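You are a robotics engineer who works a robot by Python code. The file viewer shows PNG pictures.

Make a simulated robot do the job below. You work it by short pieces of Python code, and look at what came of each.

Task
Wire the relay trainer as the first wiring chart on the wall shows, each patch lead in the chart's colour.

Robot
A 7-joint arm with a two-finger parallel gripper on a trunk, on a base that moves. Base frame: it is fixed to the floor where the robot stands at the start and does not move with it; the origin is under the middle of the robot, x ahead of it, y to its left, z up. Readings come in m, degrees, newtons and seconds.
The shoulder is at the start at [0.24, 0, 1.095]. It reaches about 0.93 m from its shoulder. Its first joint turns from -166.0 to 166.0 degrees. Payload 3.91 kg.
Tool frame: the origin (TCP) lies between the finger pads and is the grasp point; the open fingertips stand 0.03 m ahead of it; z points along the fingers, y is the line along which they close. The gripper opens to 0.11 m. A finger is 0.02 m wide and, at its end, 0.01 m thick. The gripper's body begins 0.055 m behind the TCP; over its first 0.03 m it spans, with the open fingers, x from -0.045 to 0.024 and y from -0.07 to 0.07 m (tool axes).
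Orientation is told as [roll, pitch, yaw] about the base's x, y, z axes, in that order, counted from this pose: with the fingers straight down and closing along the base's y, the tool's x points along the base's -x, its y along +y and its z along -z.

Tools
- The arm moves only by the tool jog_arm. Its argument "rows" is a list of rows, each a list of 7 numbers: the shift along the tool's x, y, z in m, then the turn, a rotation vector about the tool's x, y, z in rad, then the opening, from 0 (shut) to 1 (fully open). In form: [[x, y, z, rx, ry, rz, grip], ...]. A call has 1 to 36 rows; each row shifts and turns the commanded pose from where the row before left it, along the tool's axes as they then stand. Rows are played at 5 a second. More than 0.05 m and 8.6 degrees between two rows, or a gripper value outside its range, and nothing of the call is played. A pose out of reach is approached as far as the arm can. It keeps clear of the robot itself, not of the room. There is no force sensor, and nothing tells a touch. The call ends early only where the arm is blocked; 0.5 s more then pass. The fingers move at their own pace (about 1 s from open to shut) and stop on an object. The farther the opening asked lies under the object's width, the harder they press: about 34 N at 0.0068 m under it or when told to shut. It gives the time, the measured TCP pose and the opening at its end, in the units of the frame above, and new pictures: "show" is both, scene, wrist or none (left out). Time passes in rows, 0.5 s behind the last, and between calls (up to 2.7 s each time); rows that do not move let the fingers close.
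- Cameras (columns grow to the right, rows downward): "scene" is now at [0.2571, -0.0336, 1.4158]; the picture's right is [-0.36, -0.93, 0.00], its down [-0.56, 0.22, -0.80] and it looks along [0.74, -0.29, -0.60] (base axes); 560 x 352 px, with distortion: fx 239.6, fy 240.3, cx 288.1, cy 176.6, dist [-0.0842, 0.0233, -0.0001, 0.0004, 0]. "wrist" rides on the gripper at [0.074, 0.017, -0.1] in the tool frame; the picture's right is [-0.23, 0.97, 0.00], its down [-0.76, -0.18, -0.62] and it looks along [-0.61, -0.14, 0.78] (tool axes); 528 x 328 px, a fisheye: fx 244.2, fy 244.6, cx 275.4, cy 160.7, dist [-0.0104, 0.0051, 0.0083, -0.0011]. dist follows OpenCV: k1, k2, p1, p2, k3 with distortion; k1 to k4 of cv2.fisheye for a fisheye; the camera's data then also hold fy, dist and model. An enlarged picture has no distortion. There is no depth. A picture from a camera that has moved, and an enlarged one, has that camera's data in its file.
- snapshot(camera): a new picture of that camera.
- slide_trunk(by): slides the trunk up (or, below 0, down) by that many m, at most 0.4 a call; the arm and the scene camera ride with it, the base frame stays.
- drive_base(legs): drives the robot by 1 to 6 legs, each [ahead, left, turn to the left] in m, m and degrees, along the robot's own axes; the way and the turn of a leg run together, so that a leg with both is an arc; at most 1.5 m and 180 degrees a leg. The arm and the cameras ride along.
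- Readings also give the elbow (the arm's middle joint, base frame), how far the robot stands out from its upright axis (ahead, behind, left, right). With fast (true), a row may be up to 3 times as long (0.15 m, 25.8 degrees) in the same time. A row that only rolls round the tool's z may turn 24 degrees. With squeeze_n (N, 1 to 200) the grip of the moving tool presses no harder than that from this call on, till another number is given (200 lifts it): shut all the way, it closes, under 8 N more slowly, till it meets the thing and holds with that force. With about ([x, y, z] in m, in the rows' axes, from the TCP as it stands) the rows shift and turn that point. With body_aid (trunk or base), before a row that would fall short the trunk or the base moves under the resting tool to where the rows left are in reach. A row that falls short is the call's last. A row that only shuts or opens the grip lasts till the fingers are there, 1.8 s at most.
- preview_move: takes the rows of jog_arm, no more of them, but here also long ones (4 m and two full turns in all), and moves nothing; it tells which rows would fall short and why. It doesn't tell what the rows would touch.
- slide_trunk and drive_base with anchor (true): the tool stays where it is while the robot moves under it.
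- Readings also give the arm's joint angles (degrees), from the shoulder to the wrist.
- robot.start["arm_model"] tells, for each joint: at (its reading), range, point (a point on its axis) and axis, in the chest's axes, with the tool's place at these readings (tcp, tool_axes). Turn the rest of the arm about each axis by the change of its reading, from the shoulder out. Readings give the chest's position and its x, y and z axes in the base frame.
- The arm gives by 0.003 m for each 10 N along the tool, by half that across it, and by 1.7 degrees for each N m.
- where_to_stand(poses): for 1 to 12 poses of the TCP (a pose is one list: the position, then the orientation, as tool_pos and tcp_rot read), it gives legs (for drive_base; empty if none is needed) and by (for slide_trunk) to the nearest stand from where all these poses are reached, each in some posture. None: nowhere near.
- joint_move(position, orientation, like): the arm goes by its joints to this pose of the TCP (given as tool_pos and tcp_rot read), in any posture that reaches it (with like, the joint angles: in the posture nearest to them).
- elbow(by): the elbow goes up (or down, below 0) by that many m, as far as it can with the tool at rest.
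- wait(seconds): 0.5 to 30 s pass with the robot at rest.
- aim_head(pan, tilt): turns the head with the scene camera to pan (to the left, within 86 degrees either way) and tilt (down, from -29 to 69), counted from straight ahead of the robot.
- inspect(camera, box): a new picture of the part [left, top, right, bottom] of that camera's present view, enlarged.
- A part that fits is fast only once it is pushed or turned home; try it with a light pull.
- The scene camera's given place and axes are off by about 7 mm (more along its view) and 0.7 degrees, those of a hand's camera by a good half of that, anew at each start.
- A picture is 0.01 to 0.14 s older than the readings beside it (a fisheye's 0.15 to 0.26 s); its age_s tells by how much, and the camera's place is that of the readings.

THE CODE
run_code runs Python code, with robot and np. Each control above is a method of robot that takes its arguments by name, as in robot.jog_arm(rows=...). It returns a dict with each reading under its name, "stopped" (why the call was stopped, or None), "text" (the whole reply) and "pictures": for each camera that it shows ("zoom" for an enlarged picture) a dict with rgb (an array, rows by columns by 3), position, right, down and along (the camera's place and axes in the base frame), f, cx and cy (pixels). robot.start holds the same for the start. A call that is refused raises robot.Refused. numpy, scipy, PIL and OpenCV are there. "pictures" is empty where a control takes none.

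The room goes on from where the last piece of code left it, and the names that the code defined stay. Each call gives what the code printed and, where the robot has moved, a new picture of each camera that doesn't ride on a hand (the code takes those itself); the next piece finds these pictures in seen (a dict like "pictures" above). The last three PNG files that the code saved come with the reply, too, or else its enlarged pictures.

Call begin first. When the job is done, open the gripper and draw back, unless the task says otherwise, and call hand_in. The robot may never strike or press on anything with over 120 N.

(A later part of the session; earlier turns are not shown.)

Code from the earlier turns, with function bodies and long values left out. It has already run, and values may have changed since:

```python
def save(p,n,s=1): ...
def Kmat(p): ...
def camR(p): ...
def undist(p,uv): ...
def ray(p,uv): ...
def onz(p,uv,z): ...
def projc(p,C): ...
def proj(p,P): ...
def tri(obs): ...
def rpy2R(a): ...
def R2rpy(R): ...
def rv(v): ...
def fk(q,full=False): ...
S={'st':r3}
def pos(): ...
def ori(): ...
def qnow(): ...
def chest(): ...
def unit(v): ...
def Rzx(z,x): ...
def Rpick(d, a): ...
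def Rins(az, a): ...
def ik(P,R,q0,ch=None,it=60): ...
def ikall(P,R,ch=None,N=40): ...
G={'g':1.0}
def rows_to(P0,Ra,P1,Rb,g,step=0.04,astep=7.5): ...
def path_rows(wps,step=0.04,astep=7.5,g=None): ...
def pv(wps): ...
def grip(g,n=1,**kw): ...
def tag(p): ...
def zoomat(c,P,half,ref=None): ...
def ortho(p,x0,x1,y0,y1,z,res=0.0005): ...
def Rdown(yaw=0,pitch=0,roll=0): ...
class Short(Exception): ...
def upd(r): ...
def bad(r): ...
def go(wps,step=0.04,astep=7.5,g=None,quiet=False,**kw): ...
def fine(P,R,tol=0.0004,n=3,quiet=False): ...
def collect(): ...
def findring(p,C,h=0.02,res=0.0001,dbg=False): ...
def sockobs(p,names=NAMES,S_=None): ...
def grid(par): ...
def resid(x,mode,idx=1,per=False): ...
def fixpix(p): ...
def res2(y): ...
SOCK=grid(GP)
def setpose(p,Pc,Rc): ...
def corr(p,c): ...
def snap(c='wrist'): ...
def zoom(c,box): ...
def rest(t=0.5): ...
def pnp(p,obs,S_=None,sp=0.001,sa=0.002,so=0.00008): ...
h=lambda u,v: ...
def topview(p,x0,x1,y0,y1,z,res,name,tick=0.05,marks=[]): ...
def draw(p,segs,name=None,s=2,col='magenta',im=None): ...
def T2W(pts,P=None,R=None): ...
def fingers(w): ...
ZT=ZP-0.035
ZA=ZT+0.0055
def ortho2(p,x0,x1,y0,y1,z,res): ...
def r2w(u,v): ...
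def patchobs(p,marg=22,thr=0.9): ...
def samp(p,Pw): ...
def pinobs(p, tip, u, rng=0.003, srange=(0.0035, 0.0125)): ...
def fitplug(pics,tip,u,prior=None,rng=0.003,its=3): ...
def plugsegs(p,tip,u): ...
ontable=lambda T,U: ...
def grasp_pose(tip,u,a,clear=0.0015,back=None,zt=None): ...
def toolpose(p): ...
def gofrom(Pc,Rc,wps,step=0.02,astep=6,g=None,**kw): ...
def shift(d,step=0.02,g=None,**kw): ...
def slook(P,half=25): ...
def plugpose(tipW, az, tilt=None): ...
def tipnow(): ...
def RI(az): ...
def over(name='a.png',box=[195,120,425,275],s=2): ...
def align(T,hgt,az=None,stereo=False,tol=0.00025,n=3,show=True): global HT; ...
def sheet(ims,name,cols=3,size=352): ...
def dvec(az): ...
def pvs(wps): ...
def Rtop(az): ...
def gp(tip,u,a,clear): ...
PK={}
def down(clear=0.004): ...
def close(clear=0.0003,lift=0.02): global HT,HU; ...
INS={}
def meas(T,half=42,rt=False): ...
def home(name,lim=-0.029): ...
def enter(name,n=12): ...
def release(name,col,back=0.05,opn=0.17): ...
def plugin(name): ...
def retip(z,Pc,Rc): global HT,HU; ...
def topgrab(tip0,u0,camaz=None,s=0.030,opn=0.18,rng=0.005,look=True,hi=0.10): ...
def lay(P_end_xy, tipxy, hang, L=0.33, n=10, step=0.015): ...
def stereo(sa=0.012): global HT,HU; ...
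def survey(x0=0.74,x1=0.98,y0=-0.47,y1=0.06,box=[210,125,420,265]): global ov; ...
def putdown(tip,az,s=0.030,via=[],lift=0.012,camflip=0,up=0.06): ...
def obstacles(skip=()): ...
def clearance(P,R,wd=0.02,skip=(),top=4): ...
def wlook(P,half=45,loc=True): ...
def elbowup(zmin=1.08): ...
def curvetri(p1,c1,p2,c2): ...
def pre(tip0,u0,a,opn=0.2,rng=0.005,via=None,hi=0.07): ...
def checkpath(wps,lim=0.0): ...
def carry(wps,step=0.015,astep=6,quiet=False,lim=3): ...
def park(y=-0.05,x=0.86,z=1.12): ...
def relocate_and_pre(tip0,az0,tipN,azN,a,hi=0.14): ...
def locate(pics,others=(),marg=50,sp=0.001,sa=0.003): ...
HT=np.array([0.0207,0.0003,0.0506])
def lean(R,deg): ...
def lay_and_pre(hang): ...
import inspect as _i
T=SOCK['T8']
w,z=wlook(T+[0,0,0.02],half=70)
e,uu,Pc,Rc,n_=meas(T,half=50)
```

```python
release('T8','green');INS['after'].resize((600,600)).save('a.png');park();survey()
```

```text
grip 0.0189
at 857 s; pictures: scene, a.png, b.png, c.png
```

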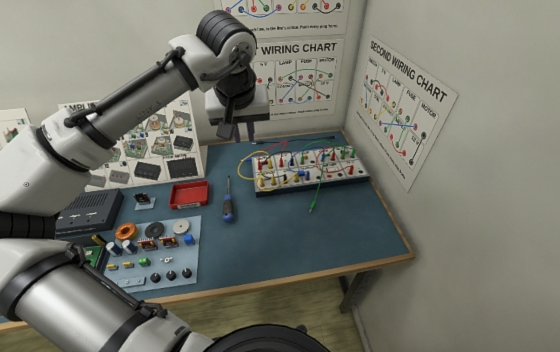

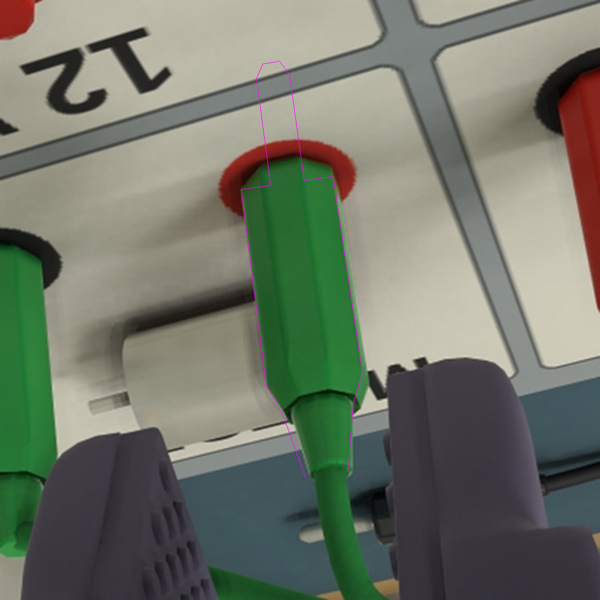

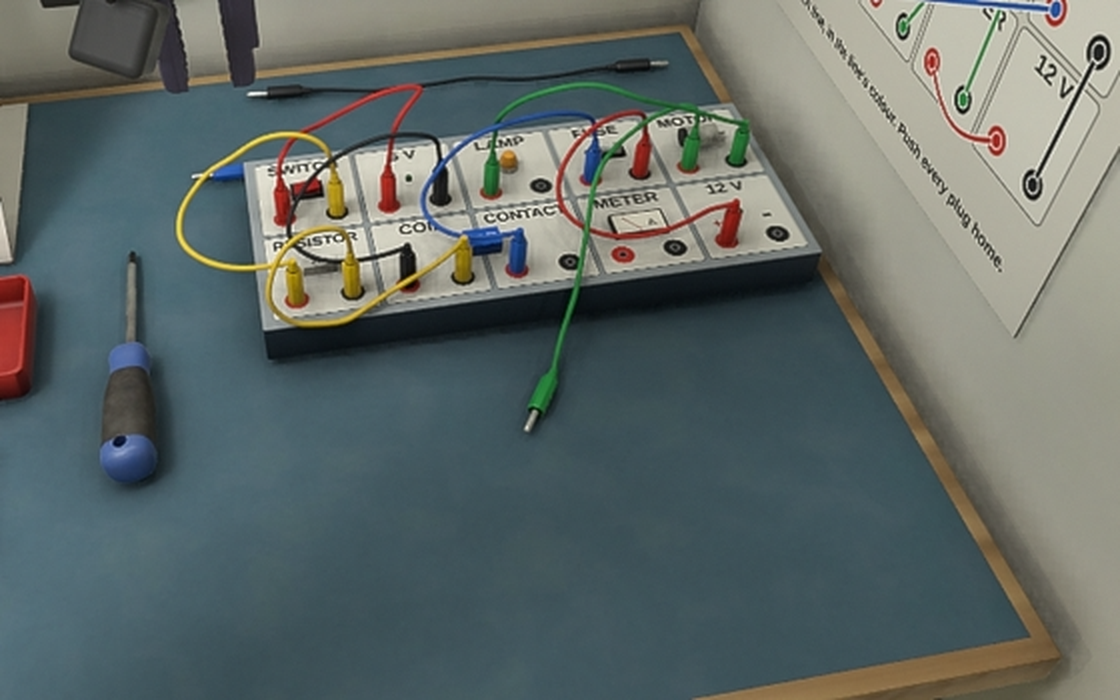

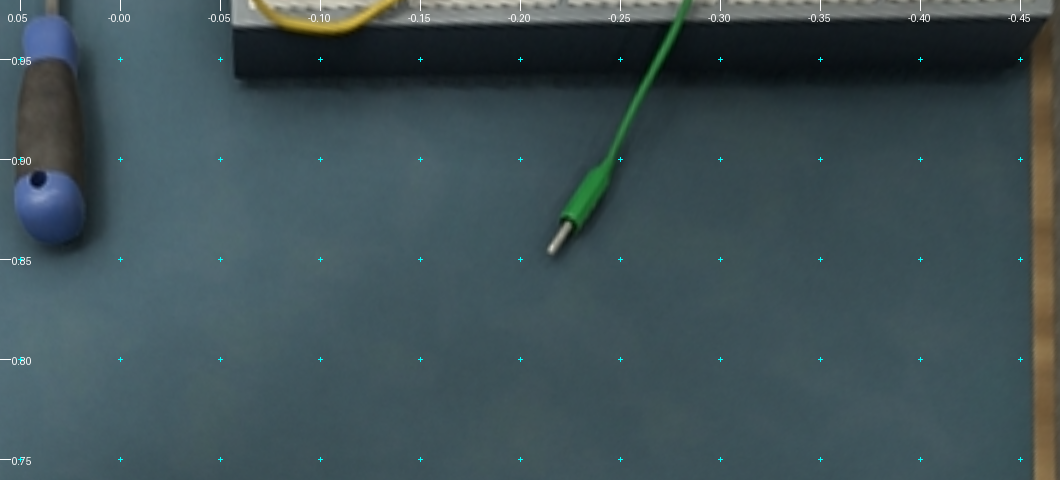

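```python
tip0=np.array([0.853,-0.2155,ZA])
for a in (45,50,55): print('inplace',a,clearance(*gp(tip0,dvec(149),a,0)))
for tipN,azN in (([0.82,-0.27],165),([0.82,-0.28],170),([0.83,-0.255],150),([0.835,-0.25],140),([0.84,-0.25],130),([0.86,-0.385],270),([0.855,-0.39],265)):
    tN=np.r_[tipN,ZA];rear=tN-dvec(azN)*0.055
    for a in (36,42,46):
        print(tipN,azN,a,'dist',np.linalg.norm((rear-SOCK['T8'])[:2]).round(3),clearance(*gp(tN,dvec(azN),a,0),top=3))
```

```text
inplace 45 [(-18.5, 'B4', 'body'), (2.6, 'relay', 'body'), (3.2, 'trainer', 'box'), (8.9, 'B3', 'body')]
inplace 50 [(-13.2, 'B4', 'body'), (8.2, 'relay', 'body'), (9.0, 'B3', 'body'), (11.1, 'trainer', 'box')]
inplace 55 [(-5.4, 'B4', 'body'), (9.3, 'B3', 'body'), (14.2, 'relay', 'body'), (18.6, 'trainer', 'box')]
[0.82, -0.27] 165 36 dist 0.202 [(-8.2, 'trainer', 'box'), (4.4, 'meter', 'box'), (5.2, 'T6', 'wrist')]
[0.82, -0.27] 165 42 dist 0.202 [(-1.0, 'trainer', 'box'), (6.5, 'B4', 'body'), (17.0, 'meter', 'box')]
[0.82, -0.27] 165 46 dist 0.202 [(4.8, 'trainer', 'box'), (9.2, 'B4', 'body'), (25.0, 'meter', 'box')]
[0.82, -0.28] 170 36 dist 0.199 [(-8.2, 'trainer', 'box'), (3.3, 'meter', 'box'), (3.8, 'B4', 'body')]
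[0.82, -0.28] 170 42 dist 0.199 [(-1.0, 'trainer', 'box'), (5.3, 'B4', 'body'), (15.7, 'meter', 'box')]
[0.82, -0.28] 170 46 dist 0.199 [(4.8, 'trainer', 'box'), (8.1, 'B4', 'body'), (23.6, 'meter', 'box')]
[0.83, -0.255] 150 36 dist 0.199 [(-8.2, 'trainer', 'box'), (-1.2, 'B8', 'flange'), (0.2, 'meter', 'box')]
[0.83, -0.255] 150 42 dist 0.199 [(-1.1, 'trainer', 'box'), (11.5, 'meter', 'box'), (12.8, 'B8', 'flange')]
[0.83, -0.255] 150 46 dist 0.199 [(4.8, 'trainer', 'box'), (19.0, 'meter', 'box'), (19.6, 'B4', 'body')]
[0.835, -0.25] 140 36 dist 0.198 [(-7.9, 'trainer', 'box'), (-0.7, 'B8', 'flange'), (0.7, 'wall', 'wrist')]
[0.835, -0.25] 140 42 dist 0.198 [(-1.1, 'trainer', 'box'), (7.2, 'wall', 'wrist'), (11.7, 'B8', 'box')]
[0.835, -0.25] 140 46 dist 0.198 [(4.9, 'trainer', 'box'), (14.0, 'wall', 'wrist'), (20.1, 'B8', 'box')]
[0.84, -0.25] 130 36 dist 0.196 [(-16.5, 'wall', 'wrist'), (-6.2, 'trainer', 'box'), (-2.5, 'B8', 'flange')]
[0.84, -0.25] 130 42 dist 0.196 [(-9.9, 'wall', 'wrist'), (-0.9, 'trainer', 'box'), (8.7, 'B8', 'box')]
[0.84, -0.25] 130 46 dist 0.196 [(-4.5, 'wall', 'wrist'), (5.1, 'trainer', 'box'), (17.7, 'B8', 'box')]
[0.86, -0.385] 270 36 dist 0.196 [(22.5, 'trainer', 'body'), (39.0, 'B4', 'body'), (42.7, 'B2', 'wrist')]
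[0.86, -0.385] 270 42 dist 0.196 [(23.7, 'trainer', 'body'), (41.7, 'B4', 'body'), (50.1, 'B2', 'wrist')]
[0.86, -0.385] 270 46 dist 0.196 [(25.6, 'trainer', 'body'), (44.9, 'B4', 'body'), (54.4, 'B3', 'wrist')]
[0.855, -0.39] 265 36 dist 0.195 [(17.9, 'trainer', 'body'), (30.8, 'B2', 'wrist'), (32.4, 'B3', 'wrist')]
[0.855, -0.39] 265 42 dist 0.195 [(19.8, 'trainer', 'body'), (36.3, 'B3', 'wrist'), (38.4, 'B4', 'body')]
[0.855, -0.39] 265 46 dist 0.195 [(22.3, 'trainer', 'body'), (42.1, 'B4', 'body'), (42.8, 'B3', 'wrist')]
at 857 s; pictures: none, as the robot has not moved
```

```python
relocate_and_pre(tip0,149,[0.827,-0.262],153,47)
```

```text
[(6.4, 'trainer', 'box'), (21.5, 'meter', 'box'), (21.6, 'B4', 'body'), (22.5, 'B8', 'box')]
at [ 0.8818 -0.2328  0.8713] err mm [ 3.1 -1.8  2.7] deg [0.1 0.  0. ] w 0.0197 q [-31  88  91 104 -88 -89 -42] elb [0.74 0.1  1.08]
plug [ 0.8538 -0.2148  0.8081] 146.7 score 6.8
grip 0.0137
grip 0.0097
at [ 0.8564 -0.2743  0.8337] err mm [ 2.7  1.3 -0.7] deg [0.1 0.3 0. ] w 0.0097 q [-26  83  94 104 -83 -88 -51] elb [0.75 0.07 1.06]
grip 0.0185
ok
at [ 0.8695 -0.2841  0.8588] err mm [-1.4  0.3 -0.5] deg [-0.2  0.3  0.4] w 0.0207 q [  -1   94  114   60 -127 -109  -29] elb [ 0.77 -0.08  1.11]
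plug [ 0.8293 -0.2609  0.8081] az 154.7 score 6.9
plug moved mm [-0.1  0.   0. ] az 154.7 score 6.6 corner mm cam 5.6 tcp 4.6 in tool [ 0.0166 -0.0027  0.0548] [ 0.7335 -0.001   0.6797]
at 877 s; pictures: scene, a.png, b.png
```

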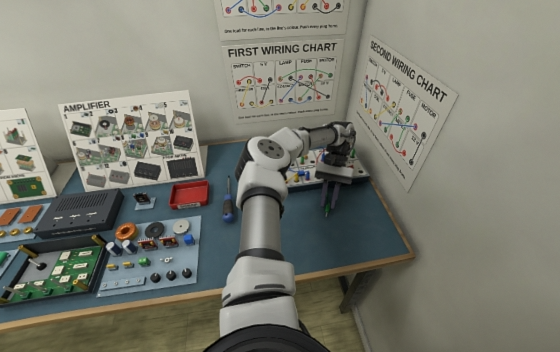

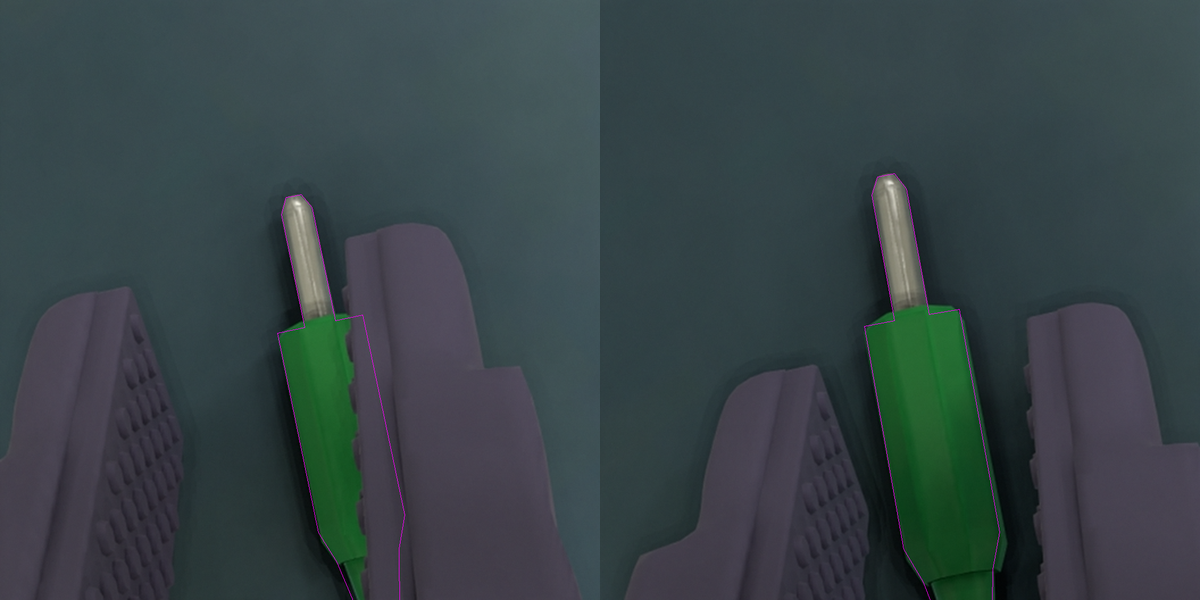

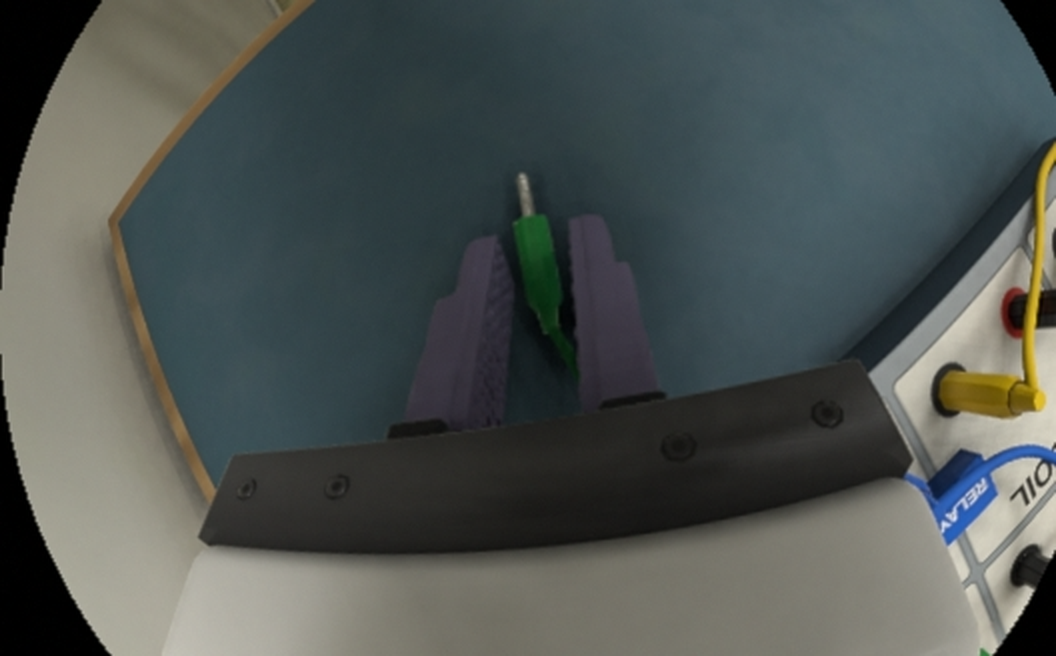

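```python
close(lift=0.035);stereo()
sheet([PK['im3'],PK['im4'],PK['im5']],'a.png',3,400)
T=SOCK['B6']
for az in (150,160,170,180,190,200):
    print(az,clearance(*plugpose(T-[0,0,0.017],az)))
```

```text
grip 0.0137
grip 0.0096
held (bench) [0.021  0.0009 0.0498] [0.729  0.0214 0.6841] angle 46.8
held (stereo) [0.0209 0.0008 0.0503] [0.7295 0.0212 0.6837] max res 0.5 scores [5.8, 5.8] patches 17 used
150 [(4.3, 'trainer', 'fingerA'), (10.7, 'meter', 'fingerA'), (32.8, 'B4', 'fA2'), (39.4, 'B3', 'body')]
160 [(4.2, 'trainer', 'fingerA'), (12.1, 'meter', 'fingerA'), (38.3, 'B4', 'fA2'), (48.5, 'B8', 'fingerB')]
170 [(4.2, 'trainer', 'fingerA'), (13.5, 'meter', 'fingerA'), (41.6, 'B4', 'fA2'), (47.6, 'B8', 'fB2')]
180 [(4.1, 'trainer', 'fingerA'), (12.8, 'meter', 'fingerB'), (43.8, 'B4', 'fA2'), (44.9, 'B8', 'fB2')]
190 [(4.0, 'trainer', 'fingerA'), (10.6, 'meter', 'fingerB'), (42.4, 'B8', 'fB2'), (46.4, 'B4', 'fA2')]
200 [(4.3, 'trainer', 'fingerA'), (8.2, 'meter', 'fingerB'), (35.7, 'wall', 'wrist'), (39.1, 'B8', 'fB2')]
at 882 s; pictures: scene, a.png
```

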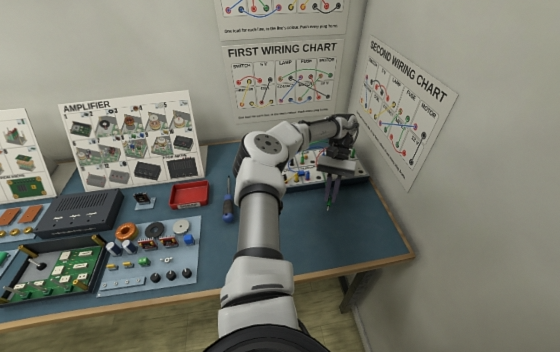

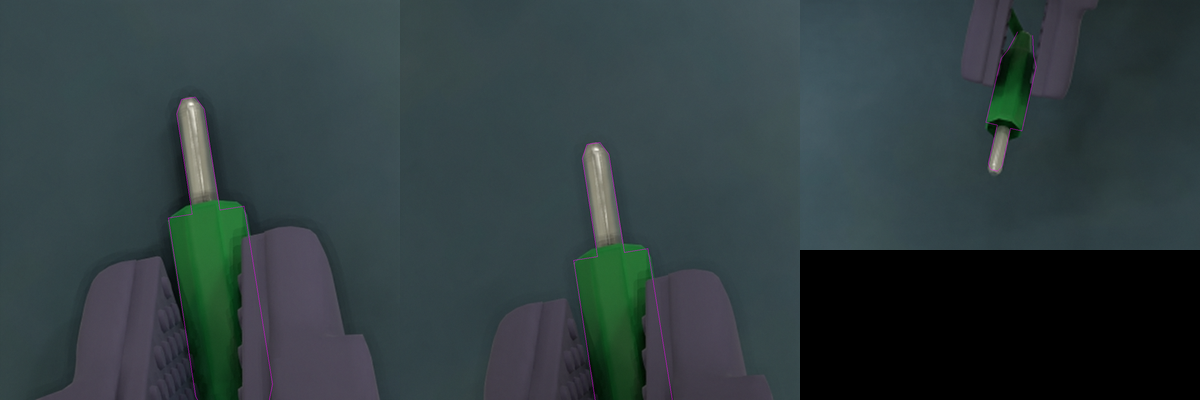

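```python
carry([([0.90,-0.295,0.872],RI(175)),(T+[-0.018,0,0.018],None,0.012)])
e,uu,Pc,Rc,n_=meas(T,half=60);print(e,uu,n_)
INS['im'].save('a.png');save(INS['w'],'b.png',2);over('c.png',[260,125,400,225])
```

```text
path clearance (32.6, 'B4', 'body', array([ 0.837, -0.265,  0.844]))
tip [ 0.9499 -0.311   0.8577] w 0.0096 q [ -23  102  106  117  -45  -73 -103] elb [0.75 0.05 1.16]
[-0.0175 -0.0014  0.0206] [-0.0012 -0.0048 -1.    ] 45
at 887 s; pictures: scene, a.png, b.png, c.png
```

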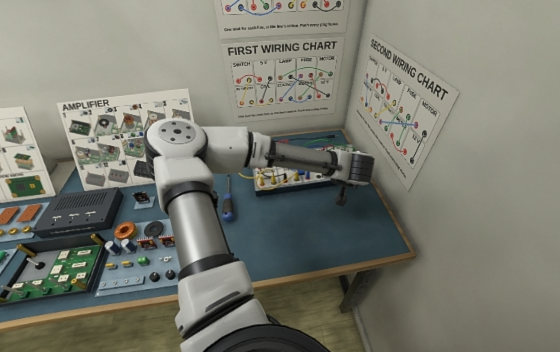

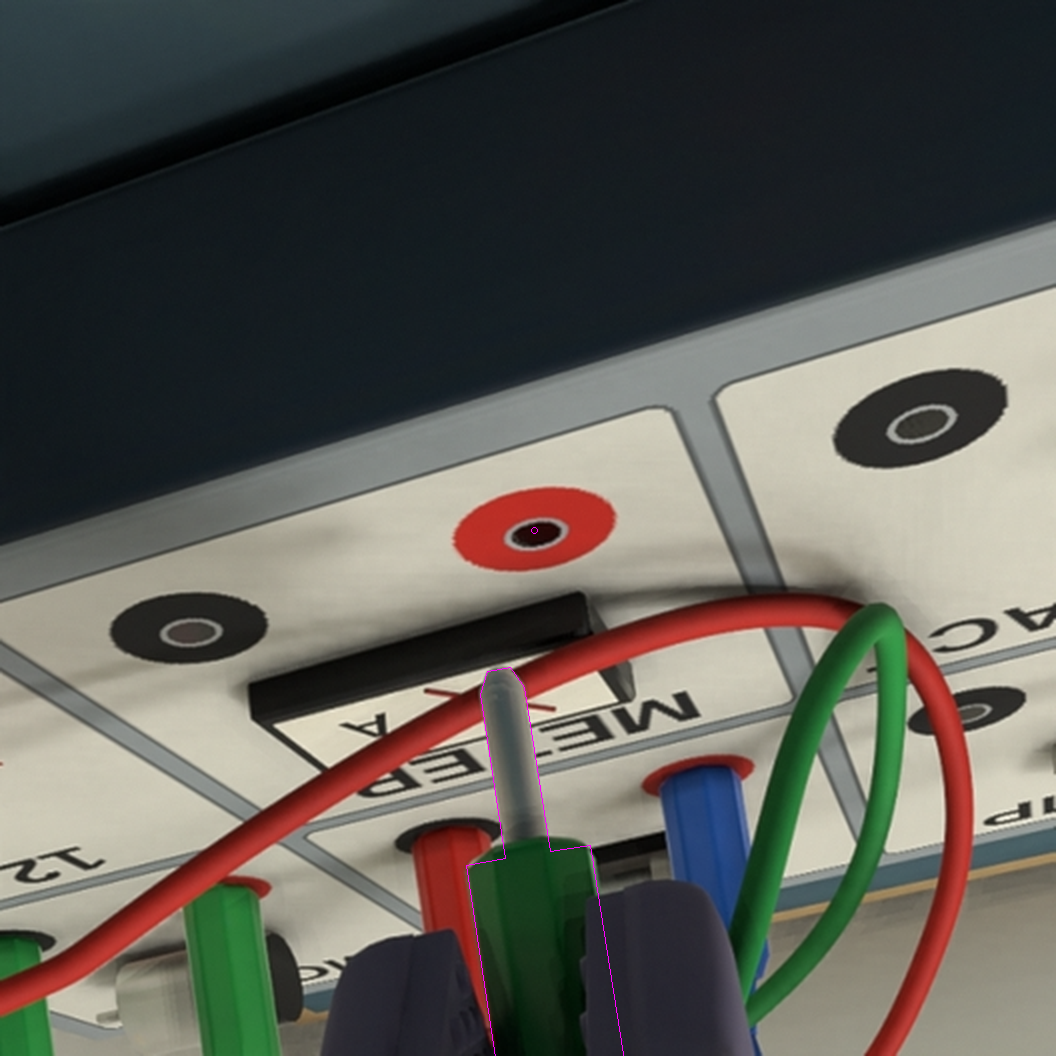

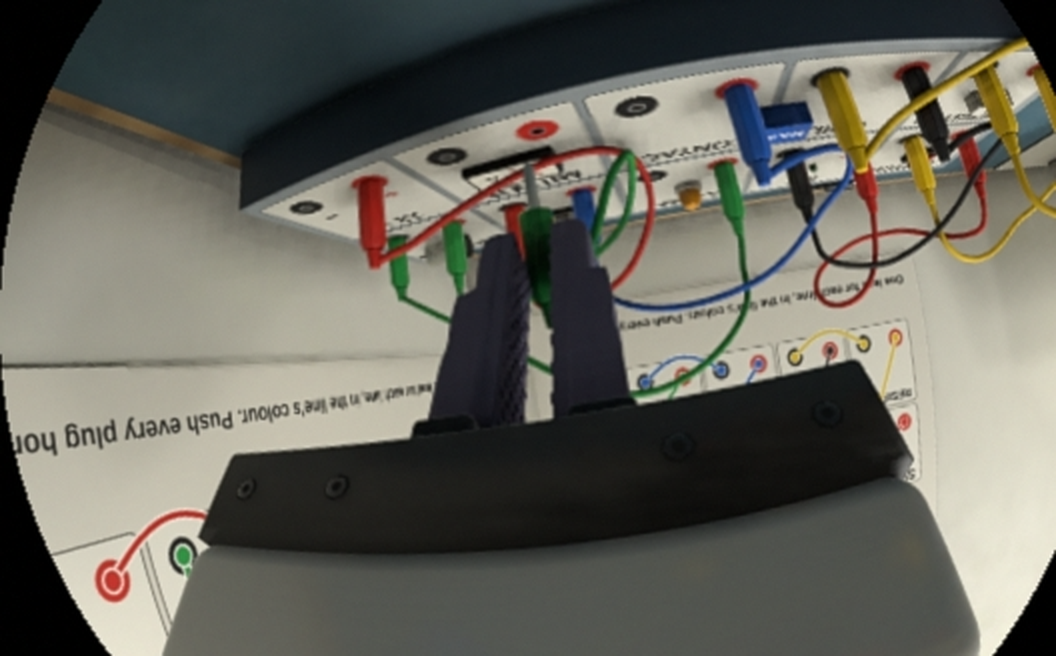

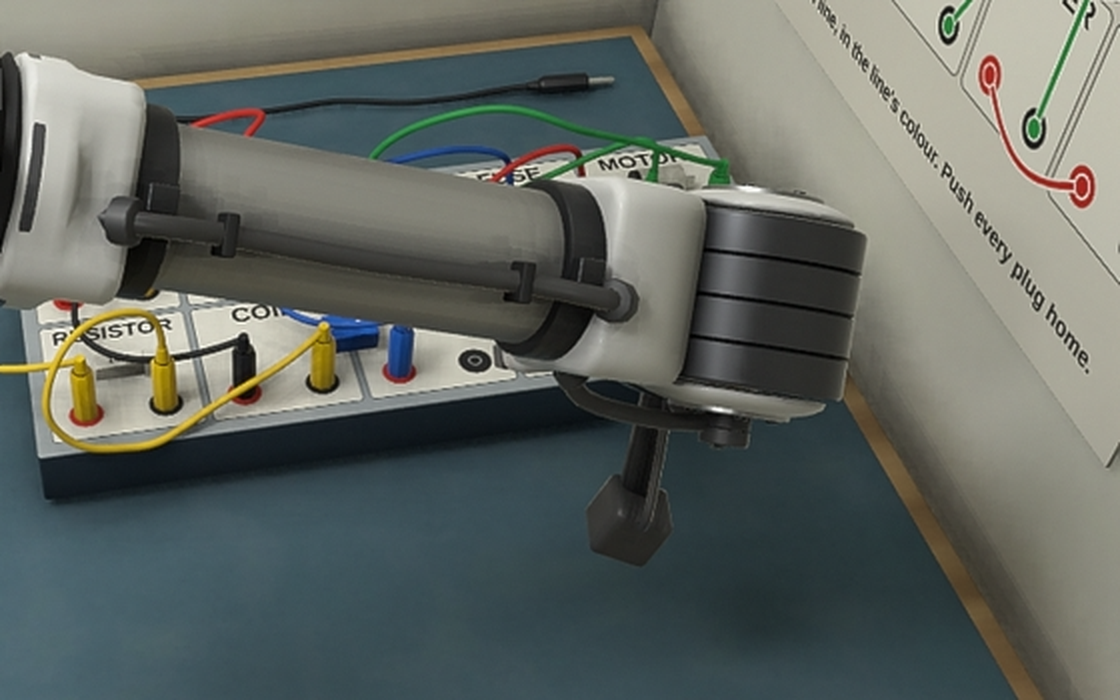

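```python
print((obstacles()['meter']-T)[[0,3,20,23]].round(4))
carry([(T+[-0.012,0,0.006],None,0.006)])
e,uu,Pc,Rc,n_=meas(T,half=50);print(e,uu,n_)
z=INS['z']
segs=[[T+[dx,dy,dz] for dy in (-0.02,0.02)] for dx,dz in ((0.008,0.0),)]
segs+=[[T+[dx,0,dz]] for dx in (0.008,0.016,0.024) for dz in (0.005,0.010,0.015)]
draw(z,segs).save('a.png');save(INS['w'],'b.png',2)
```

```text
[[ 0.0371  0.0014  0.009 ]
 [ 0.0137  0.0014  0.009 ]
 [ 0.0371 -0.0426  0.009 ]
 [ 0.0137 -0.0426  0.009 ]]
path clearance (27.1, 'trainer', 'fingerA', array([ 0.956, -0.309,  0.844]))
tip [ 0.9554 -0.3084  0.8407] w 0.0096 q [ -23  101  108  116  -43  -72 -103] elb [0.75 0.05 1.15]
[-0.011   0.0002  0.0045] [-0.0009 -0.0052 -1.    ] 25
at 888 s; pictures: scene, a.png, b.png
```

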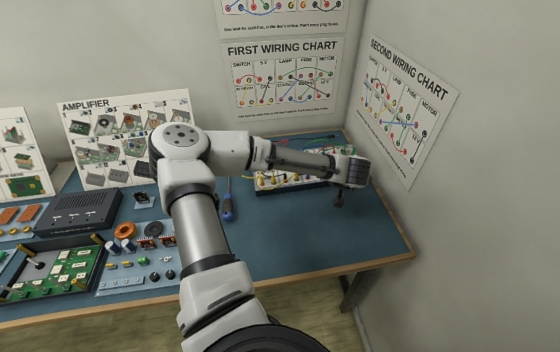

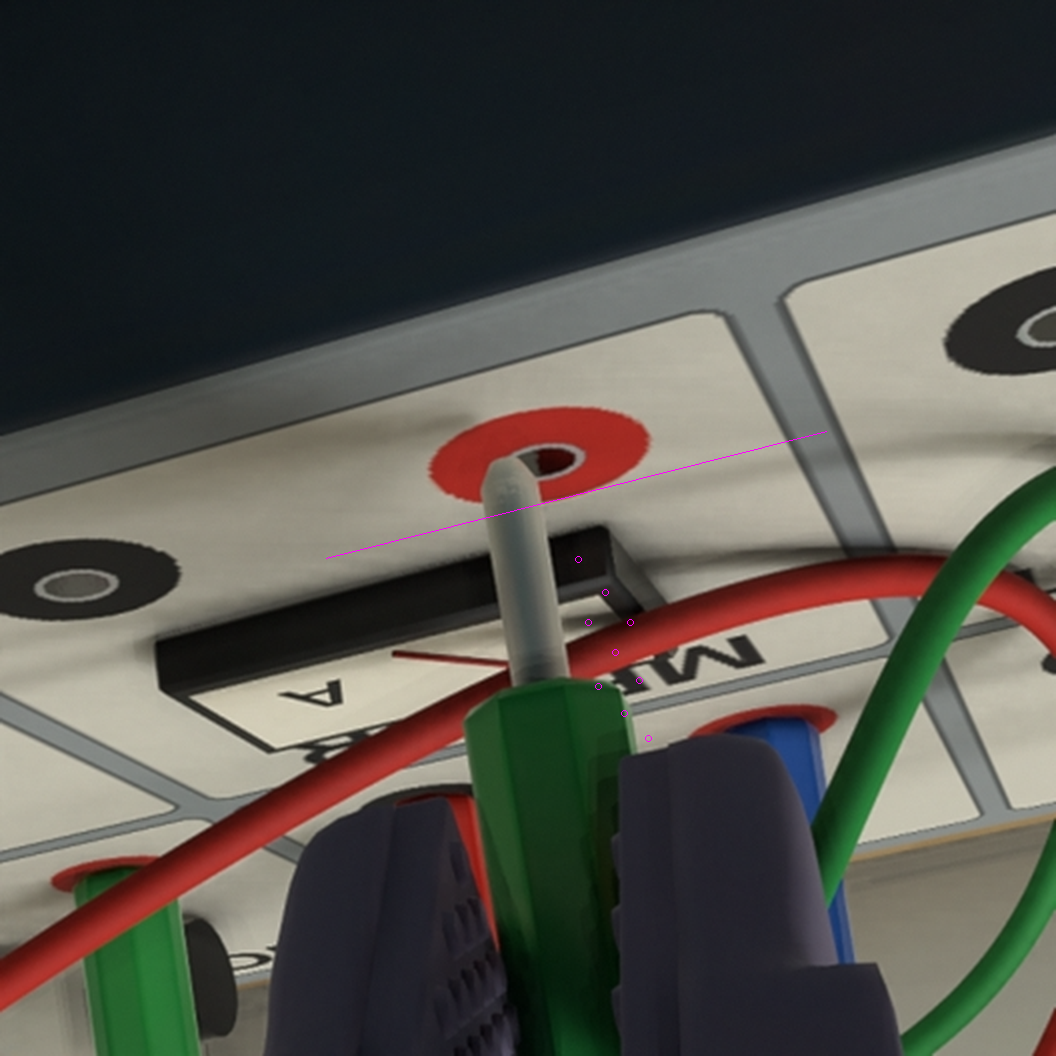

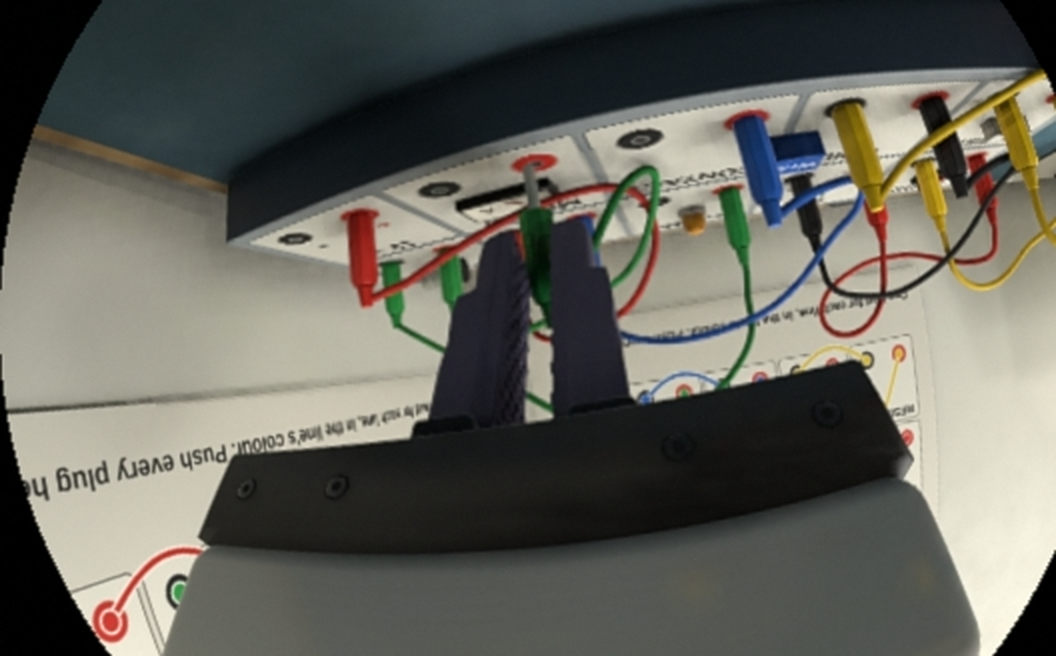

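```python
gofrom(Pc,Rc,[(T+[0,0,0.0065]-Rc@HT,Rc)],step=0.005)
ok=plugin('B6')
```

```text
retip side 0.11 along (unused) 0.84 score 6.1 used
  start [0.2 0.6 7.4] [-0.  -0.3] 26
  retip side 0.01 along (unused) 0.99 score 7.6 used
  enter [-0.2 -0.3  4.8] cmd 4.8 tilt [0.  0.3] patches 25
  enter [-0.36 -0.38  3.53] cmd 3.0 tilt [0.  0.3] patches 27
  enter [-0.16  0.67  1.03] cmd 0.5 tilt [0.  0.2] patches 25
  enter [-0.63  0.5  -2.58] cmd -2.0 tilt [-0.   0.2] patches 25
  enter [ 0.06  0.29 -3.75] cmd -4.5 tilt [-0.2  0.3] patches 22
  push [ -0.11   0.26 -10.59] cmd -12.0 tilt [0.2 0.3] patches 20
  push [  0.32   0.03 -16.75] cmd -22.5 tilt [0.8 0.2] patches 15
  push [  0.34   0.02 -16.79] cmd -24.5 tilt [1.  0.2] patches 15
entered True home True
at 900 s; pictures: scene, a.png
```

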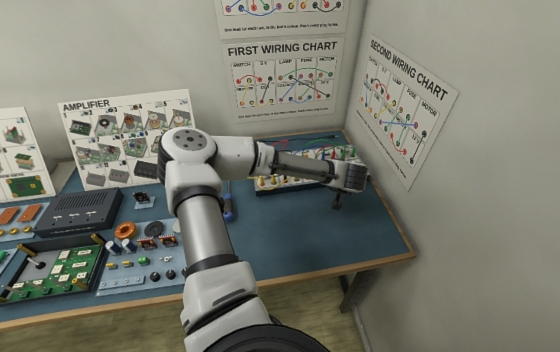

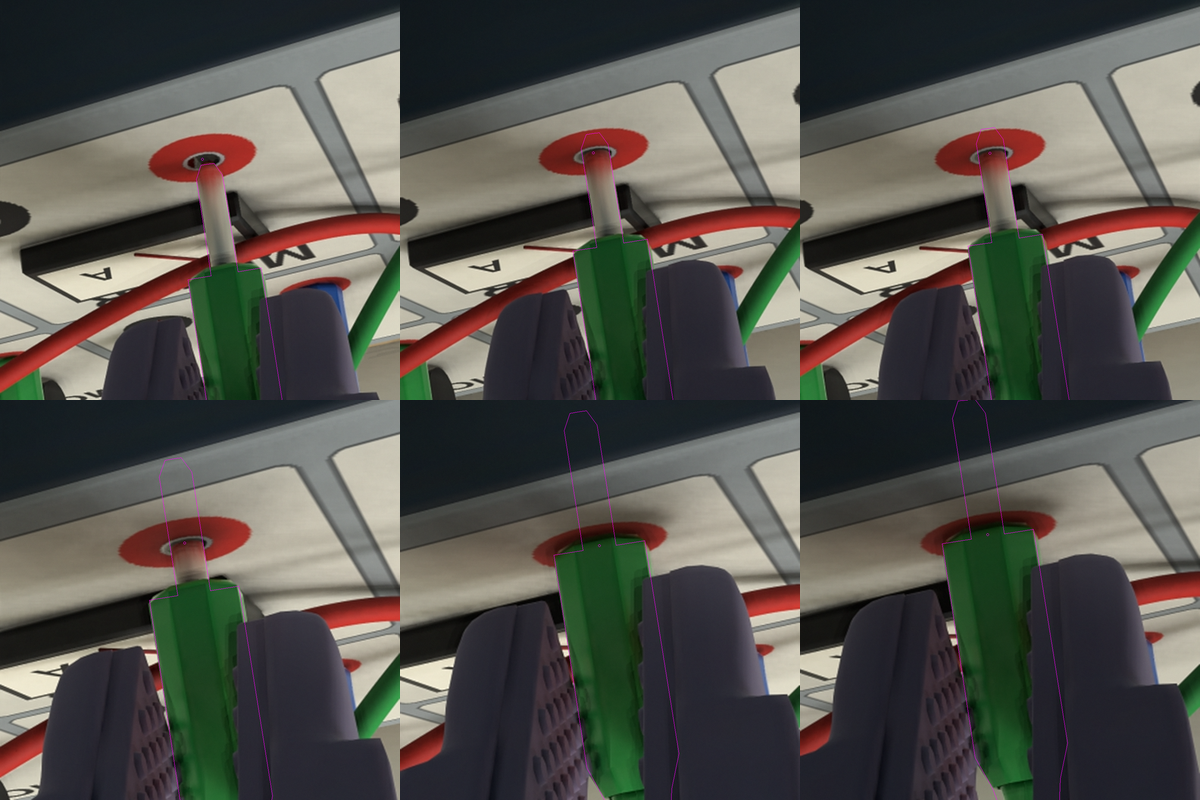

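```python
release('B6','green');INS['after'].resize((600,600)).save('a.png');park();survey(1.05,1.30,-0.47,0.06,[230,120,390,220])
```

```text
grip 0.0189
at 908 s; pictures: scene, a.png, b.png, c.png
```

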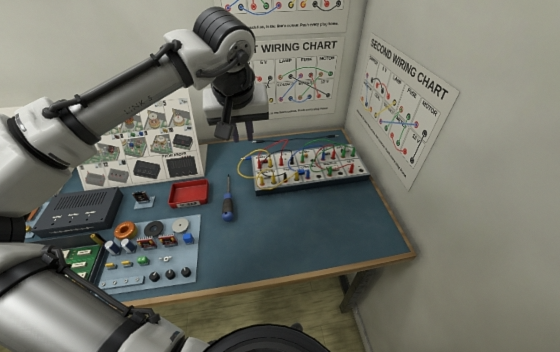

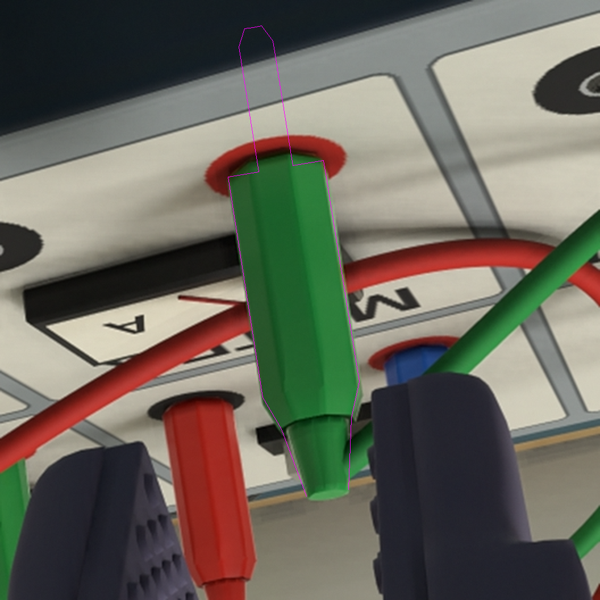

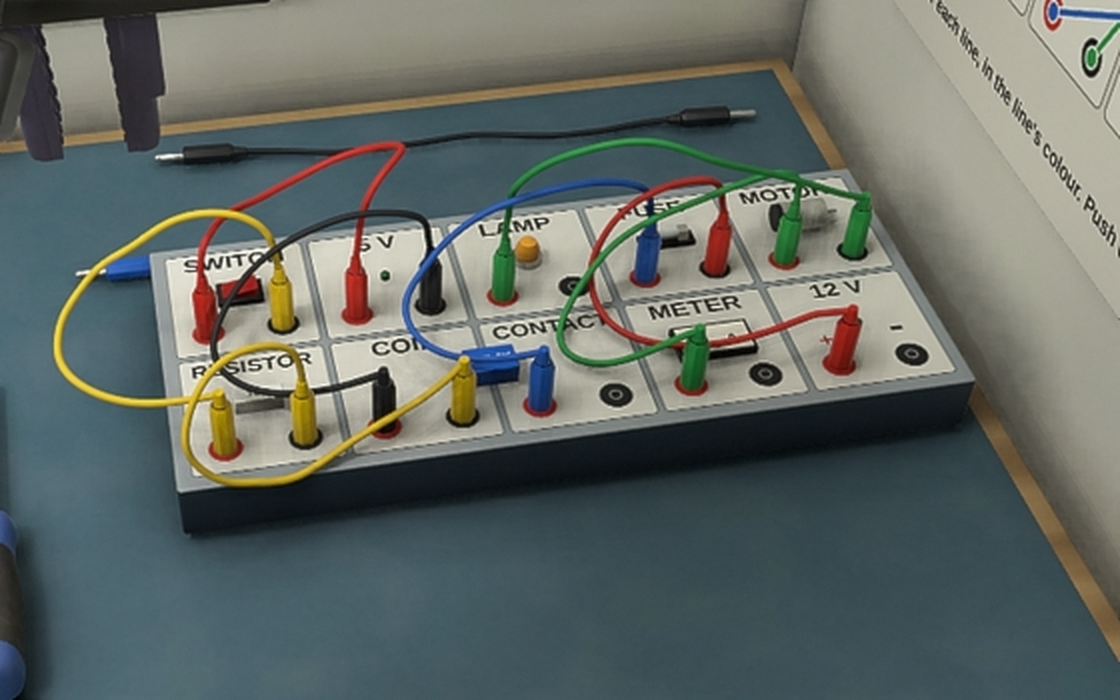

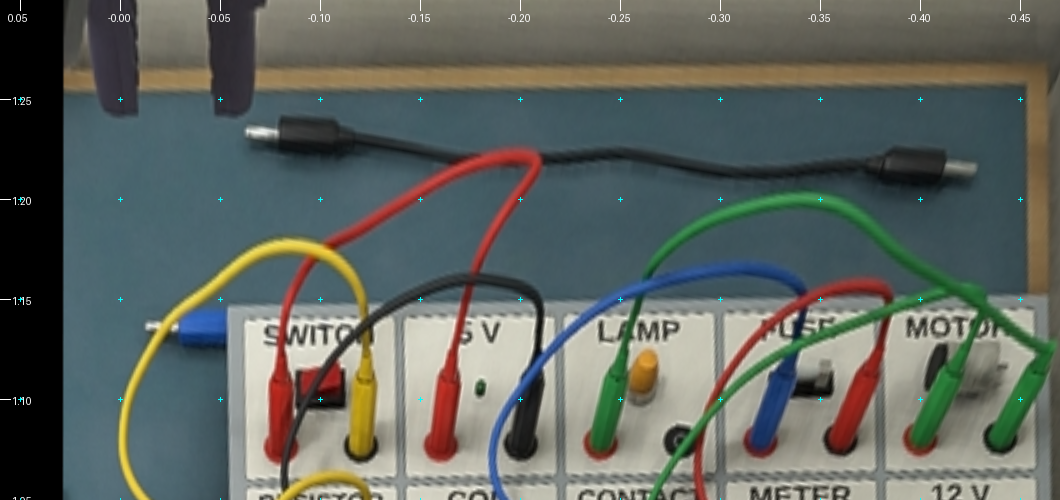

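```python
r=upd(robot.drive_base(legs=[[0.12,0,0]]));print(r['text'])
Rt=Rtop(90)
tipK=np.array([1.216,-0.427,ZA]);Pg=tipK-dvec(270)*0.03;Pg[2]=ZT+0.031
print(clearance(Pg,Rt))
print(pvs([([1.0,-0.15,1.12],Rt),([1.16,-0.25,1.05],Rt),(Pg+[0,0,0.17],Rt),(Pg,Rt)]))
```

```text
t: 909.3
tool_pos: [0.9773, -0.0499, 1.1176]
tcp_rot: [0.1, -20.3, 0.1]
grip_width: 0.0189
joint angles: [-64.3, 107.5, 65.4, 117.4, -99.9, -91.9, -57.7]
elbow: [0.7039, 0.2331, 1.2177]
trunk travel left (down, up): [-0.611, 0.072]
robot x, y, heading: [0.2889, -0.0592, -0.0]
stands out: [0.711, 0.34, 0.359, 0.34]
chest position: [0.429, -0.0592, 1.095]
chest axes: [[1.0, 0.0041, -0.0006], [-0.0041, 1.0, 0.0], [0.0006, 0.0, 1.0]]
head pan, tilt: [-10.1, 45.0]
[(27.0, 'backwall', 'body'), (27.5, 'wall', 'wrist'), (63.0, 'trainer', 'body'), (71.0, 'motor', 'body')]
would fall short: row 12, 13, 14, 15, 16 (row 12: the arm is stretched; short by 0.028 m and 0.0 degrees; no clear posture reaches the last pose from
at 909 s; pictures: scene
```

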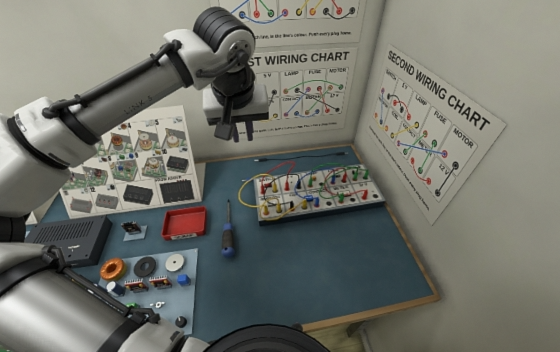

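```python
for a in (80,70,60,50,40):
    P_,R_=gp(tipK,dvec(270),a,0)
    print(a,P_,clearance(P_,R_,top=3))
    print('   ',pvs([([1.0,-0.15,1.12],Rt),([1.16,-0.25,1.05],Rt),(P_+[-0.01,0.03,0.12],R_),(P_+[0,0,0.06],R_),(P_,R_)]))
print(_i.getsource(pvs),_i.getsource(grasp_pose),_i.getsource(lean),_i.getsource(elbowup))
```

```text
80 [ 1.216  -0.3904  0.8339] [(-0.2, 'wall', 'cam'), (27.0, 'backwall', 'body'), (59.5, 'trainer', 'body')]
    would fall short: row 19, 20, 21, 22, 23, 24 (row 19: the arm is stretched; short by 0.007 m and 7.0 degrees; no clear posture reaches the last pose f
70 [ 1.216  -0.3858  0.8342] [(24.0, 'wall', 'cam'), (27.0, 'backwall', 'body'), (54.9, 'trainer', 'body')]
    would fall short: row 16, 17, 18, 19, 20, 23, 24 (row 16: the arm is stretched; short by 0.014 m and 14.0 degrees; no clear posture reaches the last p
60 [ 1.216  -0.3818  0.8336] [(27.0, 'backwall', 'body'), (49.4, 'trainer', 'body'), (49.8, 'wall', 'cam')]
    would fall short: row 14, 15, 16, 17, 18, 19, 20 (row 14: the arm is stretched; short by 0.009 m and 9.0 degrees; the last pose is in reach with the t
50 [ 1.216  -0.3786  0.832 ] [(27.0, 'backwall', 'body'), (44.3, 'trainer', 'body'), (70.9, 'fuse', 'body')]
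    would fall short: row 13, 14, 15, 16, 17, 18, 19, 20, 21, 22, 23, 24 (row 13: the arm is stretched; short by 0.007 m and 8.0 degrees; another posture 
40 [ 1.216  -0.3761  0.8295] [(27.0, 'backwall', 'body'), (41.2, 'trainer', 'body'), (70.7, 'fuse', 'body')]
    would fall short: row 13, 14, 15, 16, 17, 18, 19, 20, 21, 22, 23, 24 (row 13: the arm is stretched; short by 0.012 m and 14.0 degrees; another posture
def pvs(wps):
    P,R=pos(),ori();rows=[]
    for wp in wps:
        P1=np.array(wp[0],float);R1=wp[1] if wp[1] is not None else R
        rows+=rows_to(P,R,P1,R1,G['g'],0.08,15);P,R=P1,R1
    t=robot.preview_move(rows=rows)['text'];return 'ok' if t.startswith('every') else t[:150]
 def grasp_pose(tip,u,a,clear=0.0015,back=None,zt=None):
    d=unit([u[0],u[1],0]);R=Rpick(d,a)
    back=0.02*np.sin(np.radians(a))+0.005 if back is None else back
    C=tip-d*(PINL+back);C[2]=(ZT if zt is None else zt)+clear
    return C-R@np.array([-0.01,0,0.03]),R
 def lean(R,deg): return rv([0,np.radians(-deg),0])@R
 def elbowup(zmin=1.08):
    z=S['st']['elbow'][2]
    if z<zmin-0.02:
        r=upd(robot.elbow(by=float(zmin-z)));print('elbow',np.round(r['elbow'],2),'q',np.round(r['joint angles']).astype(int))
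at 909 s; pictures: scene
```

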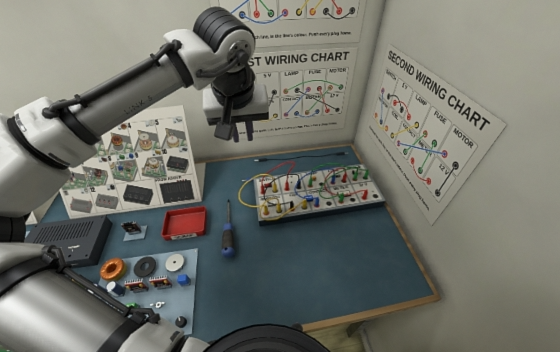

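```python
for a in (10,15,20,25,30):
    R_=Rins(90,a);C=tipK-dvec(270)*0.030;C[2]=ZT+0.001
    P_=C-R_@np.array([0.0,0,0.03]);P_[2]+=0.01*np.sin(np.radians(a))
    print(a,P_,clearance(P_,R_,top=3))
    print('   ',pvs([([1.0,-0.15,1.12],Rt),([1.16,-0.25,1.05],R_),(P_+[-0.01,0.03,0.12],R_),(P_+[0,0,0.06],R_),(P_,R_)]))
print(Rins(90,0).round(2),Rt.round(2))
```

```text
10 [ 1.216  -0.3918  0.8349] [(27.0, 'backwall', 'body'), (56.4, 'wall', 'box'), (60.5, 'trainer', 'body')]
    would fall short: row 12, 13, 14 (row 12: the arm is stretched; short by 0.011 m and 0.0 degrees; no clear posture reaches the last pose from here; it
15 [ 1.216  -0.3892  0.8351] [(27.0, 'backwall', 'body'), (58.4, 'trainer', 'body'), (65.0, 'wall', 'box')]
    would fall short: row 13, 14 (row 13: the arm is stretched; short by 0.062 m and 0.0 degrees; no clear posture reaches the last pose from here; it doe
20 [ 1.216  -0.3867  0.8352] [(27.0, 'backwall', 'body'), (56.0, 'trainer', 'body'), (72.0, 'motor', 'body')]
    would fall short: row 13, 14 (row 13: the arm is stretched; short by 0.035 m and 0.0 degrees; no clear posture reaches the last pose from here; it doe
25 [ 1.216  -0.3843  0.835 ] [(27.0, 'backwall', 'body'), (53.3, 'trainer', 'body'), (72.6, 'motor', 'body')]
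    would fall short: row 13, 14 (row 13: the arm is stretched; short by 0.012 m and 0.0 degrees; no clear posture reaches the last pose from here; it doe
30 [ 1.216  -0.382   0.8346] [(27.0, 'backwall', 'body'), (50.5, 'trainer', 'body'), (72.9, 'fuse', 'body')]
    would fall short: row 14 (row 14: the arm is stretched; short by 0.011 m and 0.0 degrees; the last pose is in reach with the trunk moved by -0.05 m; w
[[ 0.  1. -0.]
 [ 1. -0. -0.]
 [ 0.  0. -1.]] [[ 0.  1. -0.]
 [ 1. -0. -0.]
 [ 0.  0. -1.]]
at 909 s; pictures: scene
```

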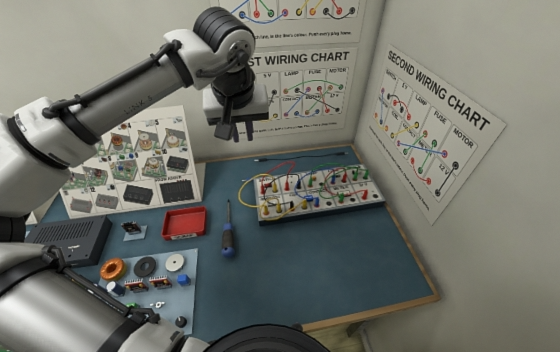

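```python
go([([1.0,-0.15,1.18],Rt)],quiet=True)
r=upd(robot.slide_trunk(by=-0.08));print(pos(),r['chest position'],r['elbow'])
def leangrab_pose(tip,u,a,s=0.030,clear=0.001):
    az=np.degrees(np.arctan2(u[1],u[0]))
    R_=Rins(az+180,a);C=tip-unit([u[0],u[1],0])*(s+0.004);C[2]=ZT+clear
    return C-R_@np.array([0.01,0,0.03]),R_
for a in (15,20,25,30):
    P_,R_=leangrab_pose(tipK,dvec(270),a)
    print(a,P_,clearance(P_,R_,top=3))
    print('   ',pvs([([1.16,-0.25,1.05],R_),(P_+[-0.01,0.03,0.12],R_),(P_+[0,0,0.06],R_),(P_+[0.005,-0.005,0],R_)]))
```

```text
[ 0.9996 -0.1508  1.1016] [0.4283, -0.0588, 1.0153] [0.807, 0.1209, 1.1657]
15 [ 1.216  -0.3949  0.8351] [(27.0, 'backwall', 'body'), (58.3, 'trainer', 'body'), (59.3, 'wall', 'box')]
    would fall short: row 5, 6, 7 (row 5: the arm is stretched; short by 0.027 m and 0.0 degrees; no clear posture reaches the last pose from here; it doe
20 [ 1.216  -0.3921  0.8352] [(27.0, 'backwall', 'body'), (55.9, 'trainer', 'body'), (68.5, 'wall', 'box')]
    would fall short: row 5, 6, 7 (row 5: the arm is stretched; short by 0.009 m and 0.0 degrees; no clear posture reaches the last pose from here; it doe
25 [ 1.216  -0.3894  0.835 ] [(27.0, 'backwall', 'body'), (53.3, 'trainer', 'body'), (71.7, 'motor', 'body')]
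    would fall short: row 6, 7 (row 6: the arm is stretched; short by 0.044 m and 0.0 degrees; no clear posture reaches the last pose from here; it does w
30 [ 1.216  -0.3867  0.8346] [(27.0, 'backwall', 'body'), (50.5, 'trainer', 'body'), (72.4, 'motor', 'body')]
    would fall short: row 7 (row 7: the arm is stretched; short by 0.05 m and 0.0 degrees; no clear posture reaches the last pose from here; it does with
at 914 s; pictures: scene
```

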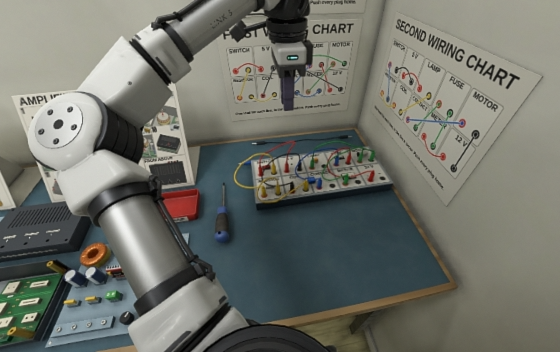

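```python
def pvt(wps):
    P,R=pos(),ori();rows=[]
    for wp in wps:
        P1=np.array(wp[0],float);R1=wp[1] if wp[1] is not None else R
        rows+=rows_to(P,R,P1,R1,G['g'],0.08,15);P,R=P1,R1
    return robot.preview_move(rows=rows)['text']
for a in (0,30,35):
    P_,R_=leangrab_pose(tipK,dvec(270),a)
    print(a,pvt([([1.16,-0.25,1.05],R_),(P_+[-0.01,0.03,0.12],R_),(P_+[0,0,0.06],R_),(P_,R_)]))
print(robot.where_to_stand(poses=[[1.216,-0.397,0.8336]+list(S['st']['tcp_rot']),[1.216,-0.397,0.95]+list(S['st']['tcp_rot'])])['text'])
PL=np.array([1.232,-0.093,ZT+0.031])
print(clearance(PL,Rt),pvt([([1.16,-0.10,1.05],Rt),(PL+[0,0,0.1],Rt),(PL,Rt)]))
```

```text
0 would fall short: row 5, 6, 7, 8 (row 5: the arm is stretched; short by 0.028 m and 0.0 degrees; no clear posture reaches the last pose from here; it does with the base 0.2 m ahead and 0.0 to the left; it does with the tool turned by [-21.0, -21.0, 0.0] degrees about the base axes; with body_aid the robot looks for a place from which the rows are in reach)
30 every row is in reach
35 every row is in reach
legs: [[0.225, 0.0, 0.0]]
by: 0.1
[(11.0, 'backwall', 'body'), (77.1, 'trainer', 'body'), (96.3, 'switch', 'body'), (120.7, 'T1', 'body')] every row is in reach
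at 914 s; pictures: scene
```

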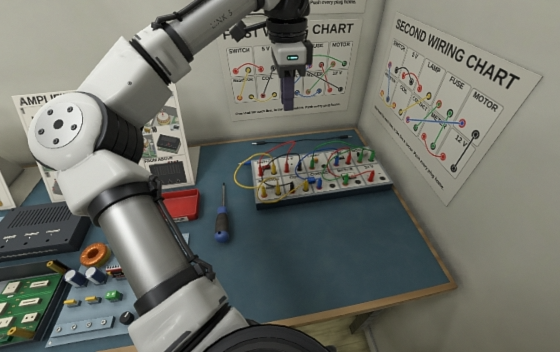

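```python
t0=S['st']['t'];r=upd(robot.drive_base(legs=[[0.04,0,0]]));print(r['stopped'],r['t']-t0,r['robot x, y, heading'])
for a in (20,25,30):
    P_,R_=leangrab_pose(tipK,dvec(270),a)
    print(a,pvs([([1.16,-0.25,1.05],R_),(P_+[-0.01,0.03,0.12],R_),(P_+[0,0,0.06],R_),(P_+[0.008,-0.008,0],R_)]))
```

```text
None 1.1000000000000227 [0.3265, -0.0571, -0.0]
20 ok
25 ok
30 ok
at 915 s; pictures: scene
```

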